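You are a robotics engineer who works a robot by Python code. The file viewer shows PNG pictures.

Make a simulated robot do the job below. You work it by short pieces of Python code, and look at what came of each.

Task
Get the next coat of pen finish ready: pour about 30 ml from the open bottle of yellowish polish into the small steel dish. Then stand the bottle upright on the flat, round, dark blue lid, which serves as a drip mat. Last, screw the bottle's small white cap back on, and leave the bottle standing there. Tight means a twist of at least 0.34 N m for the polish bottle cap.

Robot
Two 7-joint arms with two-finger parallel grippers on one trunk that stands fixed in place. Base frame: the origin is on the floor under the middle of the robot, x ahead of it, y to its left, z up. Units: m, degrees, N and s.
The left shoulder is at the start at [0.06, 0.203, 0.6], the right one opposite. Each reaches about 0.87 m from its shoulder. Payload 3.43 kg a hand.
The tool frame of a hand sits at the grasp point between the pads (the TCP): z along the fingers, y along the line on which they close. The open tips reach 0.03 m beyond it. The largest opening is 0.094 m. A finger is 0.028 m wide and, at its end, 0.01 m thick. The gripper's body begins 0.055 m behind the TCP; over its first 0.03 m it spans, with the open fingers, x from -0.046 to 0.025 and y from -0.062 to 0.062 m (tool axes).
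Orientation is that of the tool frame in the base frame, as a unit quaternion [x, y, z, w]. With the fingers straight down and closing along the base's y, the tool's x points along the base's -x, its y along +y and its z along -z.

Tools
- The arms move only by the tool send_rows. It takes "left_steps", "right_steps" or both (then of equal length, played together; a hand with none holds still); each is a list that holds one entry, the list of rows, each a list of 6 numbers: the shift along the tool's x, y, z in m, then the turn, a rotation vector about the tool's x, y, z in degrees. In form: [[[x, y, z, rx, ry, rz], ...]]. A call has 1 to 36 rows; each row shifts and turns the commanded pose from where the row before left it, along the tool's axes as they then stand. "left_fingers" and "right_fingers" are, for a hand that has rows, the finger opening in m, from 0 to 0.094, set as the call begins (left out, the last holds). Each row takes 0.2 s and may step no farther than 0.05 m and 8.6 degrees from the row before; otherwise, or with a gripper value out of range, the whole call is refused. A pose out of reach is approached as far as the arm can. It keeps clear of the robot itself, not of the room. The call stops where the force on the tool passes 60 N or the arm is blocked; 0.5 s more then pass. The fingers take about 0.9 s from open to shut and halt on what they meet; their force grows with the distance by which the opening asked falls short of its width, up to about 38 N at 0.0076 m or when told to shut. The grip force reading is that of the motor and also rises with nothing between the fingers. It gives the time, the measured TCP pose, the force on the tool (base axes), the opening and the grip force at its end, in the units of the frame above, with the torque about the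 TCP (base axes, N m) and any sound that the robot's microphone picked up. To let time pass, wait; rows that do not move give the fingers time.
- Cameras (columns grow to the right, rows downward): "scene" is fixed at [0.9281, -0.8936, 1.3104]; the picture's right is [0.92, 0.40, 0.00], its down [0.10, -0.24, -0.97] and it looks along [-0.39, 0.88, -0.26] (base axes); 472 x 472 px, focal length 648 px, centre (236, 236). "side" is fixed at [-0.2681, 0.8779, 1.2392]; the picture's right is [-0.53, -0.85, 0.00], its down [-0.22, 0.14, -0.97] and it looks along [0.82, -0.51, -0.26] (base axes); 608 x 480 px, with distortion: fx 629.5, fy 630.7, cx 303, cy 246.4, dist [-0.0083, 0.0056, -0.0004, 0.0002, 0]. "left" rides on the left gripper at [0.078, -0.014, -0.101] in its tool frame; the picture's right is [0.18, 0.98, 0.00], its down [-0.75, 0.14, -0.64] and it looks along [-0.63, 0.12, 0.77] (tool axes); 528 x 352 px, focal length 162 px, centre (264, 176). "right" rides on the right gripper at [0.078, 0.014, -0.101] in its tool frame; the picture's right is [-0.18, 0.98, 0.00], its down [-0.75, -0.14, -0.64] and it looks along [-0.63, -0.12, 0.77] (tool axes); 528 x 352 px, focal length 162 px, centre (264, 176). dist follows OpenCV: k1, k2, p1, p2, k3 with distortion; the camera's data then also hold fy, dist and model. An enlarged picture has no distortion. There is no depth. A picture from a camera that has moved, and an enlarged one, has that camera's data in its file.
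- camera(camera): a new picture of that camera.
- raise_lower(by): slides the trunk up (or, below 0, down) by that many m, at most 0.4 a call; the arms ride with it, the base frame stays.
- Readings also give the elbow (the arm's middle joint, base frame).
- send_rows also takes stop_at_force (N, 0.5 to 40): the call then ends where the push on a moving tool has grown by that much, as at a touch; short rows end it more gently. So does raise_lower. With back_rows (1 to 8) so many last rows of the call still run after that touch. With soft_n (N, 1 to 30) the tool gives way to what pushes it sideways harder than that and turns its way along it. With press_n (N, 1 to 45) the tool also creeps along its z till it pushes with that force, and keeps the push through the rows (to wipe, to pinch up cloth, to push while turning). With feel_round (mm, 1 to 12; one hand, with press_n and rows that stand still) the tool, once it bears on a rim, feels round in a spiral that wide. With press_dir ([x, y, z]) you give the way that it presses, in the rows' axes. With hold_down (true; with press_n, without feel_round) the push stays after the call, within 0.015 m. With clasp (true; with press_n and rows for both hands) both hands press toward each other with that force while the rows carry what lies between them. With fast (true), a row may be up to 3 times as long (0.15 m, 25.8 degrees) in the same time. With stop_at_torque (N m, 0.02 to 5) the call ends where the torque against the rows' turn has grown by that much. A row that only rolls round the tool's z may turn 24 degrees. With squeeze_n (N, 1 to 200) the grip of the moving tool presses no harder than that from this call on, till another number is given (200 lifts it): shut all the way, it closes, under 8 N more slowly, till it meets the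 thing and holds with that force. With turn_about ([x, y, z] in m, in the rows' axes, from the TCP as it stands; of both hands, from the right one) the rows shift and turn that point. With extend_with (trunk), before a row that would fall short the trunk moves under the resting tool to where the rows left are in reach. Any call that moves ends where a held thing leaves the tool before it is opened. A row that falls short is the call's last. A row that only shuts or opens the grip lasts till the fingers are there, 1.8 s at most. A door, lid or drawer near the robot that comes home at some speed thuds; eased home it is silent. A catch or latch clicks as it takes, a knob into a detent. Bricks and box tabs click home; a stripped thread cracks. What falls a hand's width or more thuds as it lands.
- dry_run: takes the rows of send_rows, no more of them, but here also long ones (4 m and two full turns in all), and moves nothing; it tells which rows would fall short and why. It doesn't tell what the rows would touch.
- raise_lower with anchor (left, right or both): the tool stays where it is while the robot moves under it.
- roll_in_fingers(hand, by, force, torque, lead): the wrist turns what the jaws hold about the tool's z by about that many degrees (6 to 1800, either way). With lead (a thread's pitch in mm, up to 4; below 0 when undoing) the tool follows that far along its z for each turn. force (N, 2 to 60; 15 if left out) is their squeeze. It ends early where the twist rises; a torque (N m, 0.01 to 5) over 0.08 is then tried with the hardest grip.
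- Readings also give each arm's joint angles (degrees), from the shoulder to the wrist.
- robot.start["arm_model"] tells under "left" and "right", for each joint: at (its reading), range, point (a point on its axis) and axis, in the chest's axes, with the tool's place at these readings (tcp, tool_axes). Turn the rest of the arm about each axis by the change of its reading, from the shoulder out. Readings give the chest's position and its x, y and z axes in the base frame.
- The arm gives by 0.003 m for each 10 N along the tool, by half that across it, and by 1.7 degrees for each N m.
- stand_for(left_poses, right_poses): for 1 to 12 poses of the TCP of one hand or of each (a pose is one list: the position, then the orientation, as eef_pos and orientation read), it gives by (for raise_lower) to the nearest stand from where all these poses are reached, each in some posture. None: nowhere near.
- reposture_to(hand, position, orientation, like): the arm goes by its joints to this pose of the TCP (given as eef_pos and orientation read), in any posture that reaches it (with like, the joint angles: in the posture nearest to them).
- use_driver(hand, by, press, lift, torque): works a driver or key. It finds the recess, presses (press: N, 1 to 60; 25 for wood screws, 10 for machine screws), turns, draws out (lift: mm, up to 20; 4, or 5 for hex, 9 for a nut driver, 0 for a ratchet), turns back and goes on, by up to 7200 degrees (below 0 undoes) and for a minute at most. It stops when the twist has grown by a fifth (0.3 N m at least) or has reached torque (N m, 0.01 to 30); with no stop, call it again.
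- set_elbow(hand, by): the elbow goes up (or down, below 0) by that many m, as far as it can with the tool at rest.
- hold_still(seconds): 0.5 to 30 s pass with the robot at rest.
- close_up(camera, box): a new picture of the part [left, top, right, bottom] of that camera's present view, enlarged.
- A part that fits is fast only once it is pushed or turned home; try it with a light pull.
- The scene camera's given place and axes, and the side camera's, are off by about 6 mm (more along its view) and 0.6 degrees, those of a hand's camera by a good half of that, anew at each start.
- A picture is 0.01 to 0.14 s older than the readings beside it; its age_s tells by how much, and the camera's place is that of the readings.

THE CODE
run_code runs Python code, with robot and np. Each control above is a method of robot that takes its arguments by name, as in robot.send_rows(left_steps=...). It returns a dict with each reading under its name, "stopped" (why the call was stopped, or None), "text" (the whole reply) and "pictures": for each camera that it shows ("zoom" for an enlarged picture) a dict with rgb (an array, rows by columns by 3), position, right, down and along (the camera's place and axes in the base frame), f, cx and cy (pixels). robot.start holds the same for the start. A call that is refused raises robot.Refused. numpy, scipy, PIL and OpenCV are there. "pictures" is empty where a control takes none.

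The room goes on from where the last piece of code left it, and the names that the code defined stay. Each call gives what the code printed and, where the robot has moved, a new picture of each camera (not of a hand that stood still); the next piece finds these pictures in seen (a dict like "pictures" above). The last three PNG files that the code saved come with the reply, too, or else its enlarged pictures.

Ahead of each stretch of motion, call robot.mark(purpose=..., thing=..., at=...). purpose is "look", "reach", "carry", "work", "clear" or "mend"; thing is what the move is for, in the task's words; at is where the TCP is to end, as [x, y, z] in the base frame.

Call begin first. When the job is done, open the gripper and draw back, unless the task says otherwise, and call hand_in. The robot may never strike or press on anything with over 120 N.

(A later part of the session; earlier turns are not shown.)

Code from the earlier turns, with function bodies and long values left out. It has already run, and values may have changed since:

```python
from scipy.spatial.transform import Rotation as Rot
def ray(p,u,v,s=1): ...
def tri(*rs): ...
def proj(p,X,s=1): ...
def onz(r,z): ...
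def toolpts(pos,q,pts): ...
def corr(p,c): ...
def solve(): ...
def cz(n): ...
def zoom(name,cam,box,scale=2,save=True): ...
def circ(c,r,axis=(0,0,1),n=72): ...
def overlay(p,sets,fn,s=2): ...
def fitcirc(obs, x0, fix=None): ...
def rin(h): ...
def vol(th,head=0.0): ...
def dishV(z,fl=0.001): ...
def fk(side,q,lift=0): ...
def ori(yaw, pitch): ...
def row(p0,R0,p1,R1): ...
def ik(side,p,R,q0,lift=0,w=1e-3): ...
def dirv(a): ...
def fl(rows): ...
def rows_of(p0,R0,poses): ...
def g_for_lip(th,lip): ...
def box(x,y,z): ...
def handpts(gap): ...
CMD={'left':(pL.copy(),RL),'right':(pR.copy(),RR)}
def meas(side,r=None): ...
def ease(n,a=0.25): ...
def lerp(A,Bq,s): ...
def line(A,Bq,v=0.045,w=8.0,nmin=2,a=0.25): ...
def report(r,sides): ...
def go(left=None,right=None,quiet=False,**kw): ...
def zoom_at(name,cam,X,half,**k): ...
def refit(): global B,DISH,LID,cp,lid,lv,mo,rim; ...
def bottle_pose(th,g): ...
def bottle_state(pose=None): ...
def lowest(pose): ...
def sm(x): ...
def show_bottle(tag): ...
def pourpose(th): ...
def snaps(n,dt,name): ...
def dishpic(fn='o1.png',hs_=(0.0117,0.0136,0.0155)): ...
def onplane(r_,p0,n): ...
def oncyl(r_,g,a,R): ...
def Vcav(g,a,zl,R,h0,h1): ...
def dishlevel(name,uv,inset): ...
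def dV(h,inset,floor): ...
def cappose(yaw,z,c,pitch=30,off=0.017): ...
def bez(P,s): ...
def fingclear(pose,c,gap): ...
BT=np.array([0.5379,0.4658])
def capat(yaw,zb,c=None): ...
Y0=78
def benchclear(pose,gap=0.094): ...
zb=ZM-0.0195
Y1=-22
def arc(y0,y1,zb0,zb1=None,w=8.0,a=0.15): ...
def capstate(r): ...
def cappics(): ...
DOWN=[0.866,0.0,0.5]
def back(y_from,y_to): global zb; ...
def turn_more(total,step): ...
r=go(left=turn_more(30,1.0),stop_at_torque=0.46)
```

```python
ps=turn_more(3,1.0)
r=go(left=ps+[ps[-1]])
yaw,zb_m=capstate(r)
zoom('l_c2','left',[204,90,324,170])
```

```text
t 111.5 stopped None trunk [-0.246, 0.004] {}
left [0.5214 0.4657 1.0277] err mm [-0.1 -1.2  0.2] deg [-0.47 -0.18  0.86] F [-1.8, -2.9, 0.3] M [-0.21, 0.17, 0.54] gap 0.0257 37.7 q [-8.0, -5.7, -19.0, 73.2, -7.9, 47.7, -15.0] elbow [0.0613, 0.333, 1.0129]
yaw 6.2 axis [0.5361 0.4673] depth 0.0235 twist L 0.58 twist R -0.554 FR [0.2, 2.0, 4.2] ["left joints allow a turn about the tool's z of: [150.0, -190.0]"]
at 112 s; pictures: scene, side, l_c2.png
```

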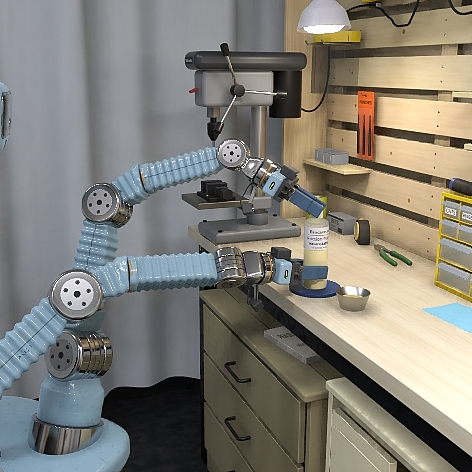

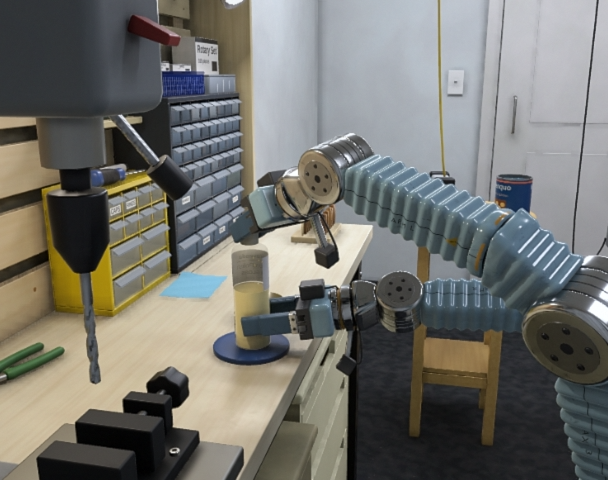

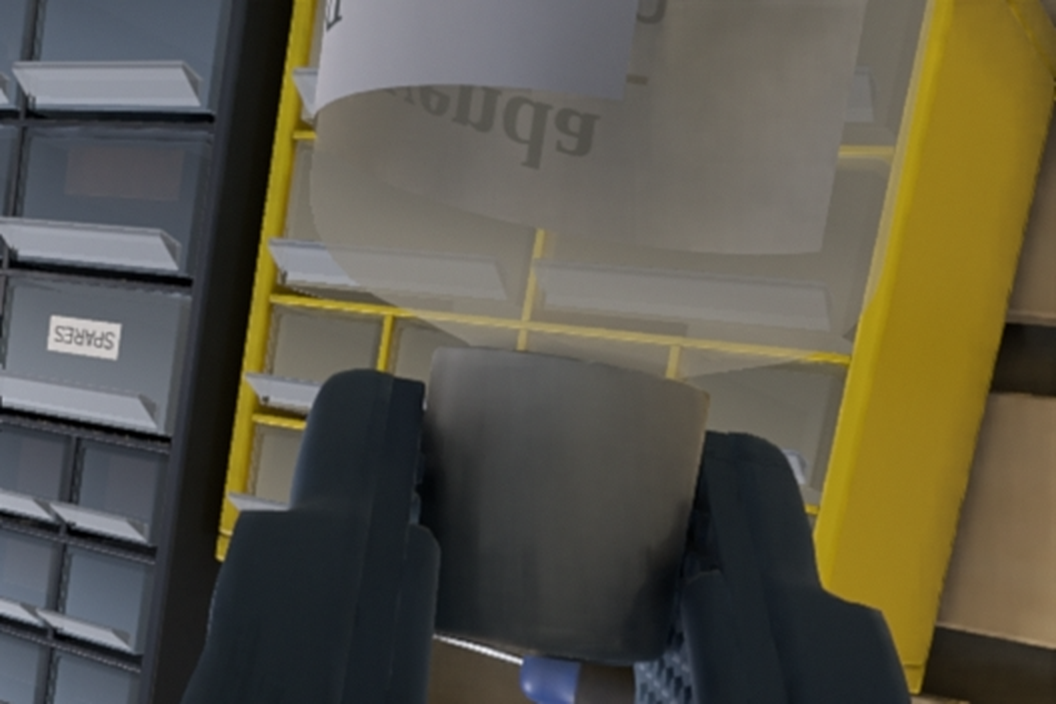

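```python
A=CMD['left'];A2=CMD['right']
EL=(A[0]-A[1].apply([0,0,0.11]),A[1]);ER=(A2[0]-A2[1].apply([0,0,0.13]),A2[1])
ss=ease(8,0.3);Lp=[lerp(A,EL,s) for s in ss];Rp=[lerp(A2,ER,s) for s in ss]
d=robot.dry_run(left_steps=fl(rows_of(*A,Lp)),right_steps=fl(rows_of(*A2,Rp)))['text'];print(d)
assert d.startswith('every')
robot.mark(purpose='clear',thing='capped bottle of polish',at=EL[0].tolist())
r=go(left=[A],left_fingers=0.06)
r=go(right=[A2],right_fingers=0.09)
r=go(left=Lp,right=Rp)
zoom_at('sc_f','scene',[0.57,0.44,0.92],62);zoom_at('si_f','side',[0.55,0.45,0.915],88);zoom_at('sc_n','scene',[*BT,1.005],25)
```

```text
every row is in reach
t 112.9 stopped None trunk [-0.246, 0.004] {}
left [0.5217 0.4657 1.0277] err mm [ 0.2 -1.2  0.2] deg [ 0.05 -0.26 -0.04] F [0.2, 0.1, 0.4] M [-0.03, 0.0, 0.0] gap 0.0597 0.1 q [-8.0, -5.7, -19.3, 73.0, -7.1, 47.7, -16.4] elbow [0.0613, 0.333, 1.0129]
t 113.8 stopped None trunk [-0.246, 0.004] {}
right [0.5247 0.4498 0.882 ] err mm [-2.8  0.9 -2.8] deg [-1.04 -0.11 -1.77] F [0.3, -0.3, -1.2] M [0.0, 0.02, 0.03] gap 0.09 0.1 q [-73.0, 67.3, -40.8, 48.8, -103.7, -10.2, 126.2] elbow [0.1785, 0.0486, 0.8972]
t 115.9 stopped None trunk [-0.246, 0.004] {}
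left [0.4259 0.4551 1.0824] err mm [-0.6 -2.3  0.2] deg [-0.01 -0.26  0.06] F [-0.2, 0.6, 0.3] M [-0.03, -0.02, 0.0] gap 0.0597 0.0 q [-7.2, -16.7, -11.4, 72.7, -14.5, 59.6, -11.8] elbow [-0.0039, 0.3339, 1.0058]
right [0.4491 0.347  0.9024] err mm [-4.   3.2 -0.5] deg [-0.46 -0.18 -1.8 ] F [0.0, -0.1, -0.8] M [0.0, -0.01, 0.0] gap 0.09 0.1 q [-49.2, 37.5, 15.4, 89.2, -131.8, 20.2, 116.1] elbow [0.2059, -0.1126, 0.9893]
at 116 s; pictures: scene, right, left, side, sc_f.png, si_f.png, sc_n.png
```

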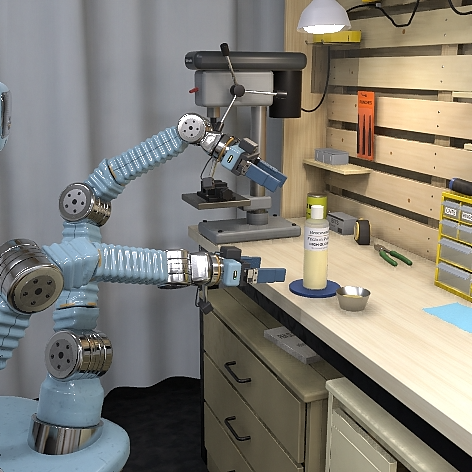

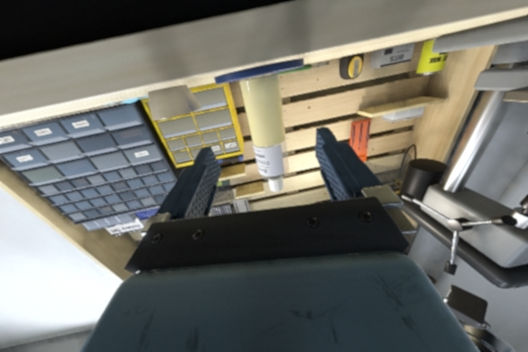

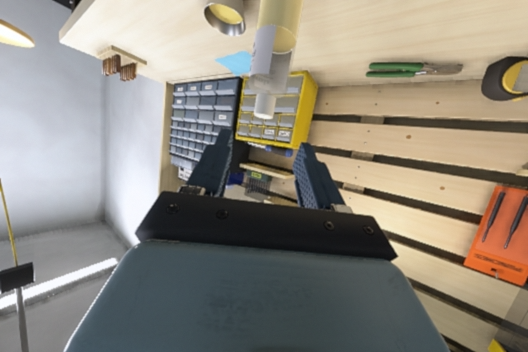

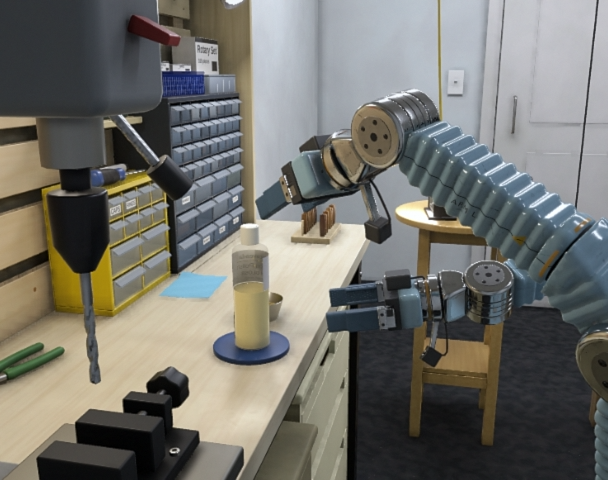

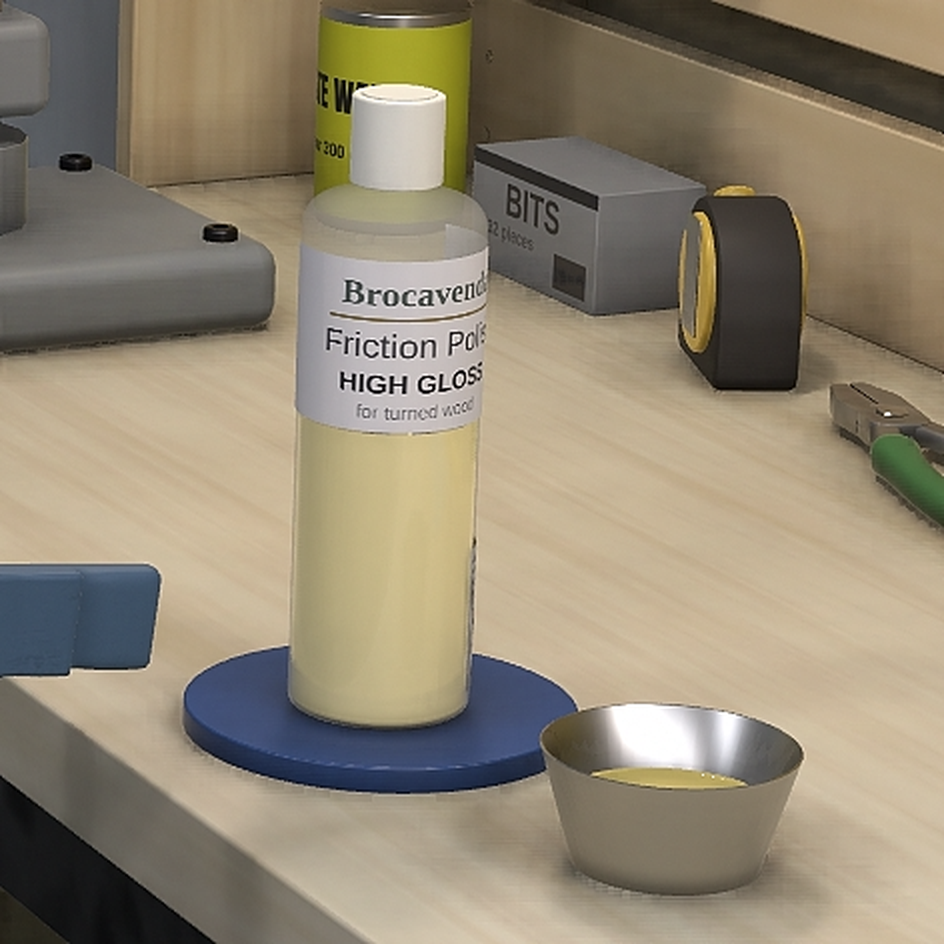

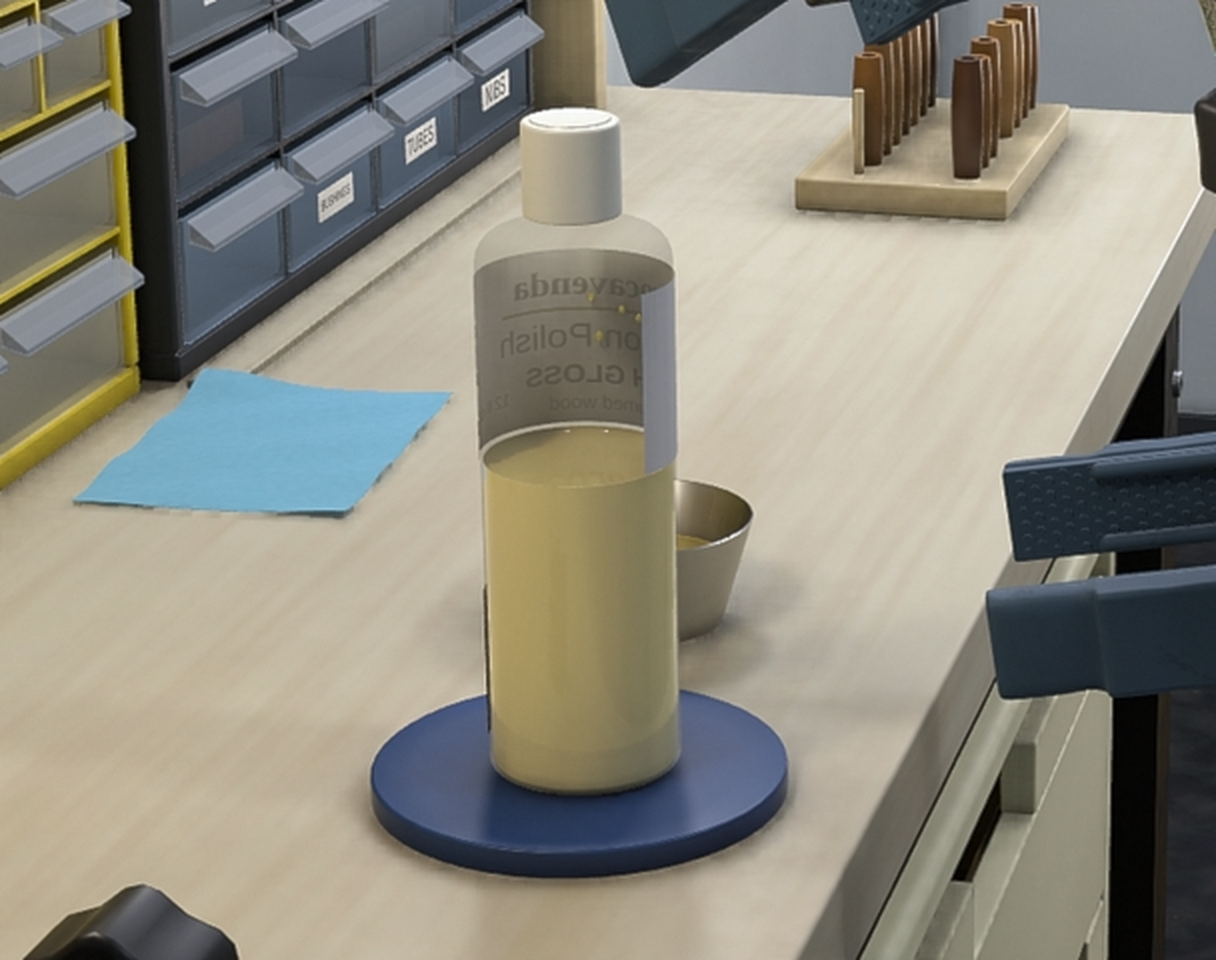

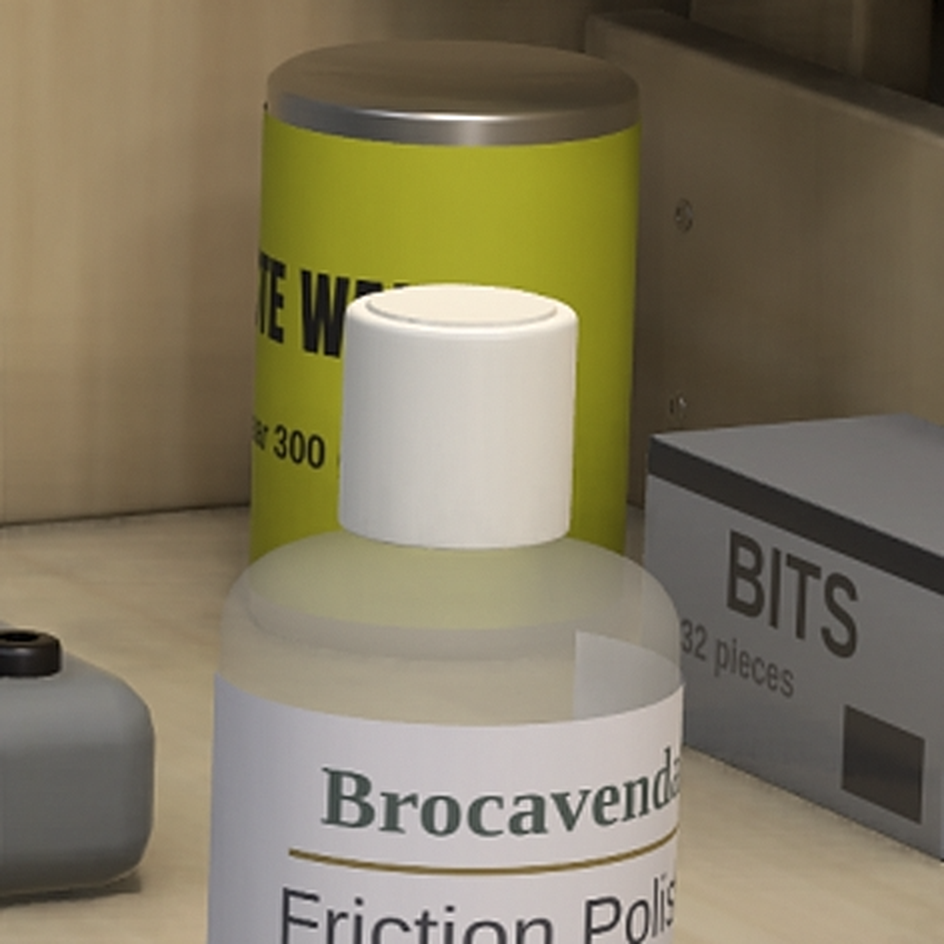

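Request:
hand_in()

```text
Handed in.
```

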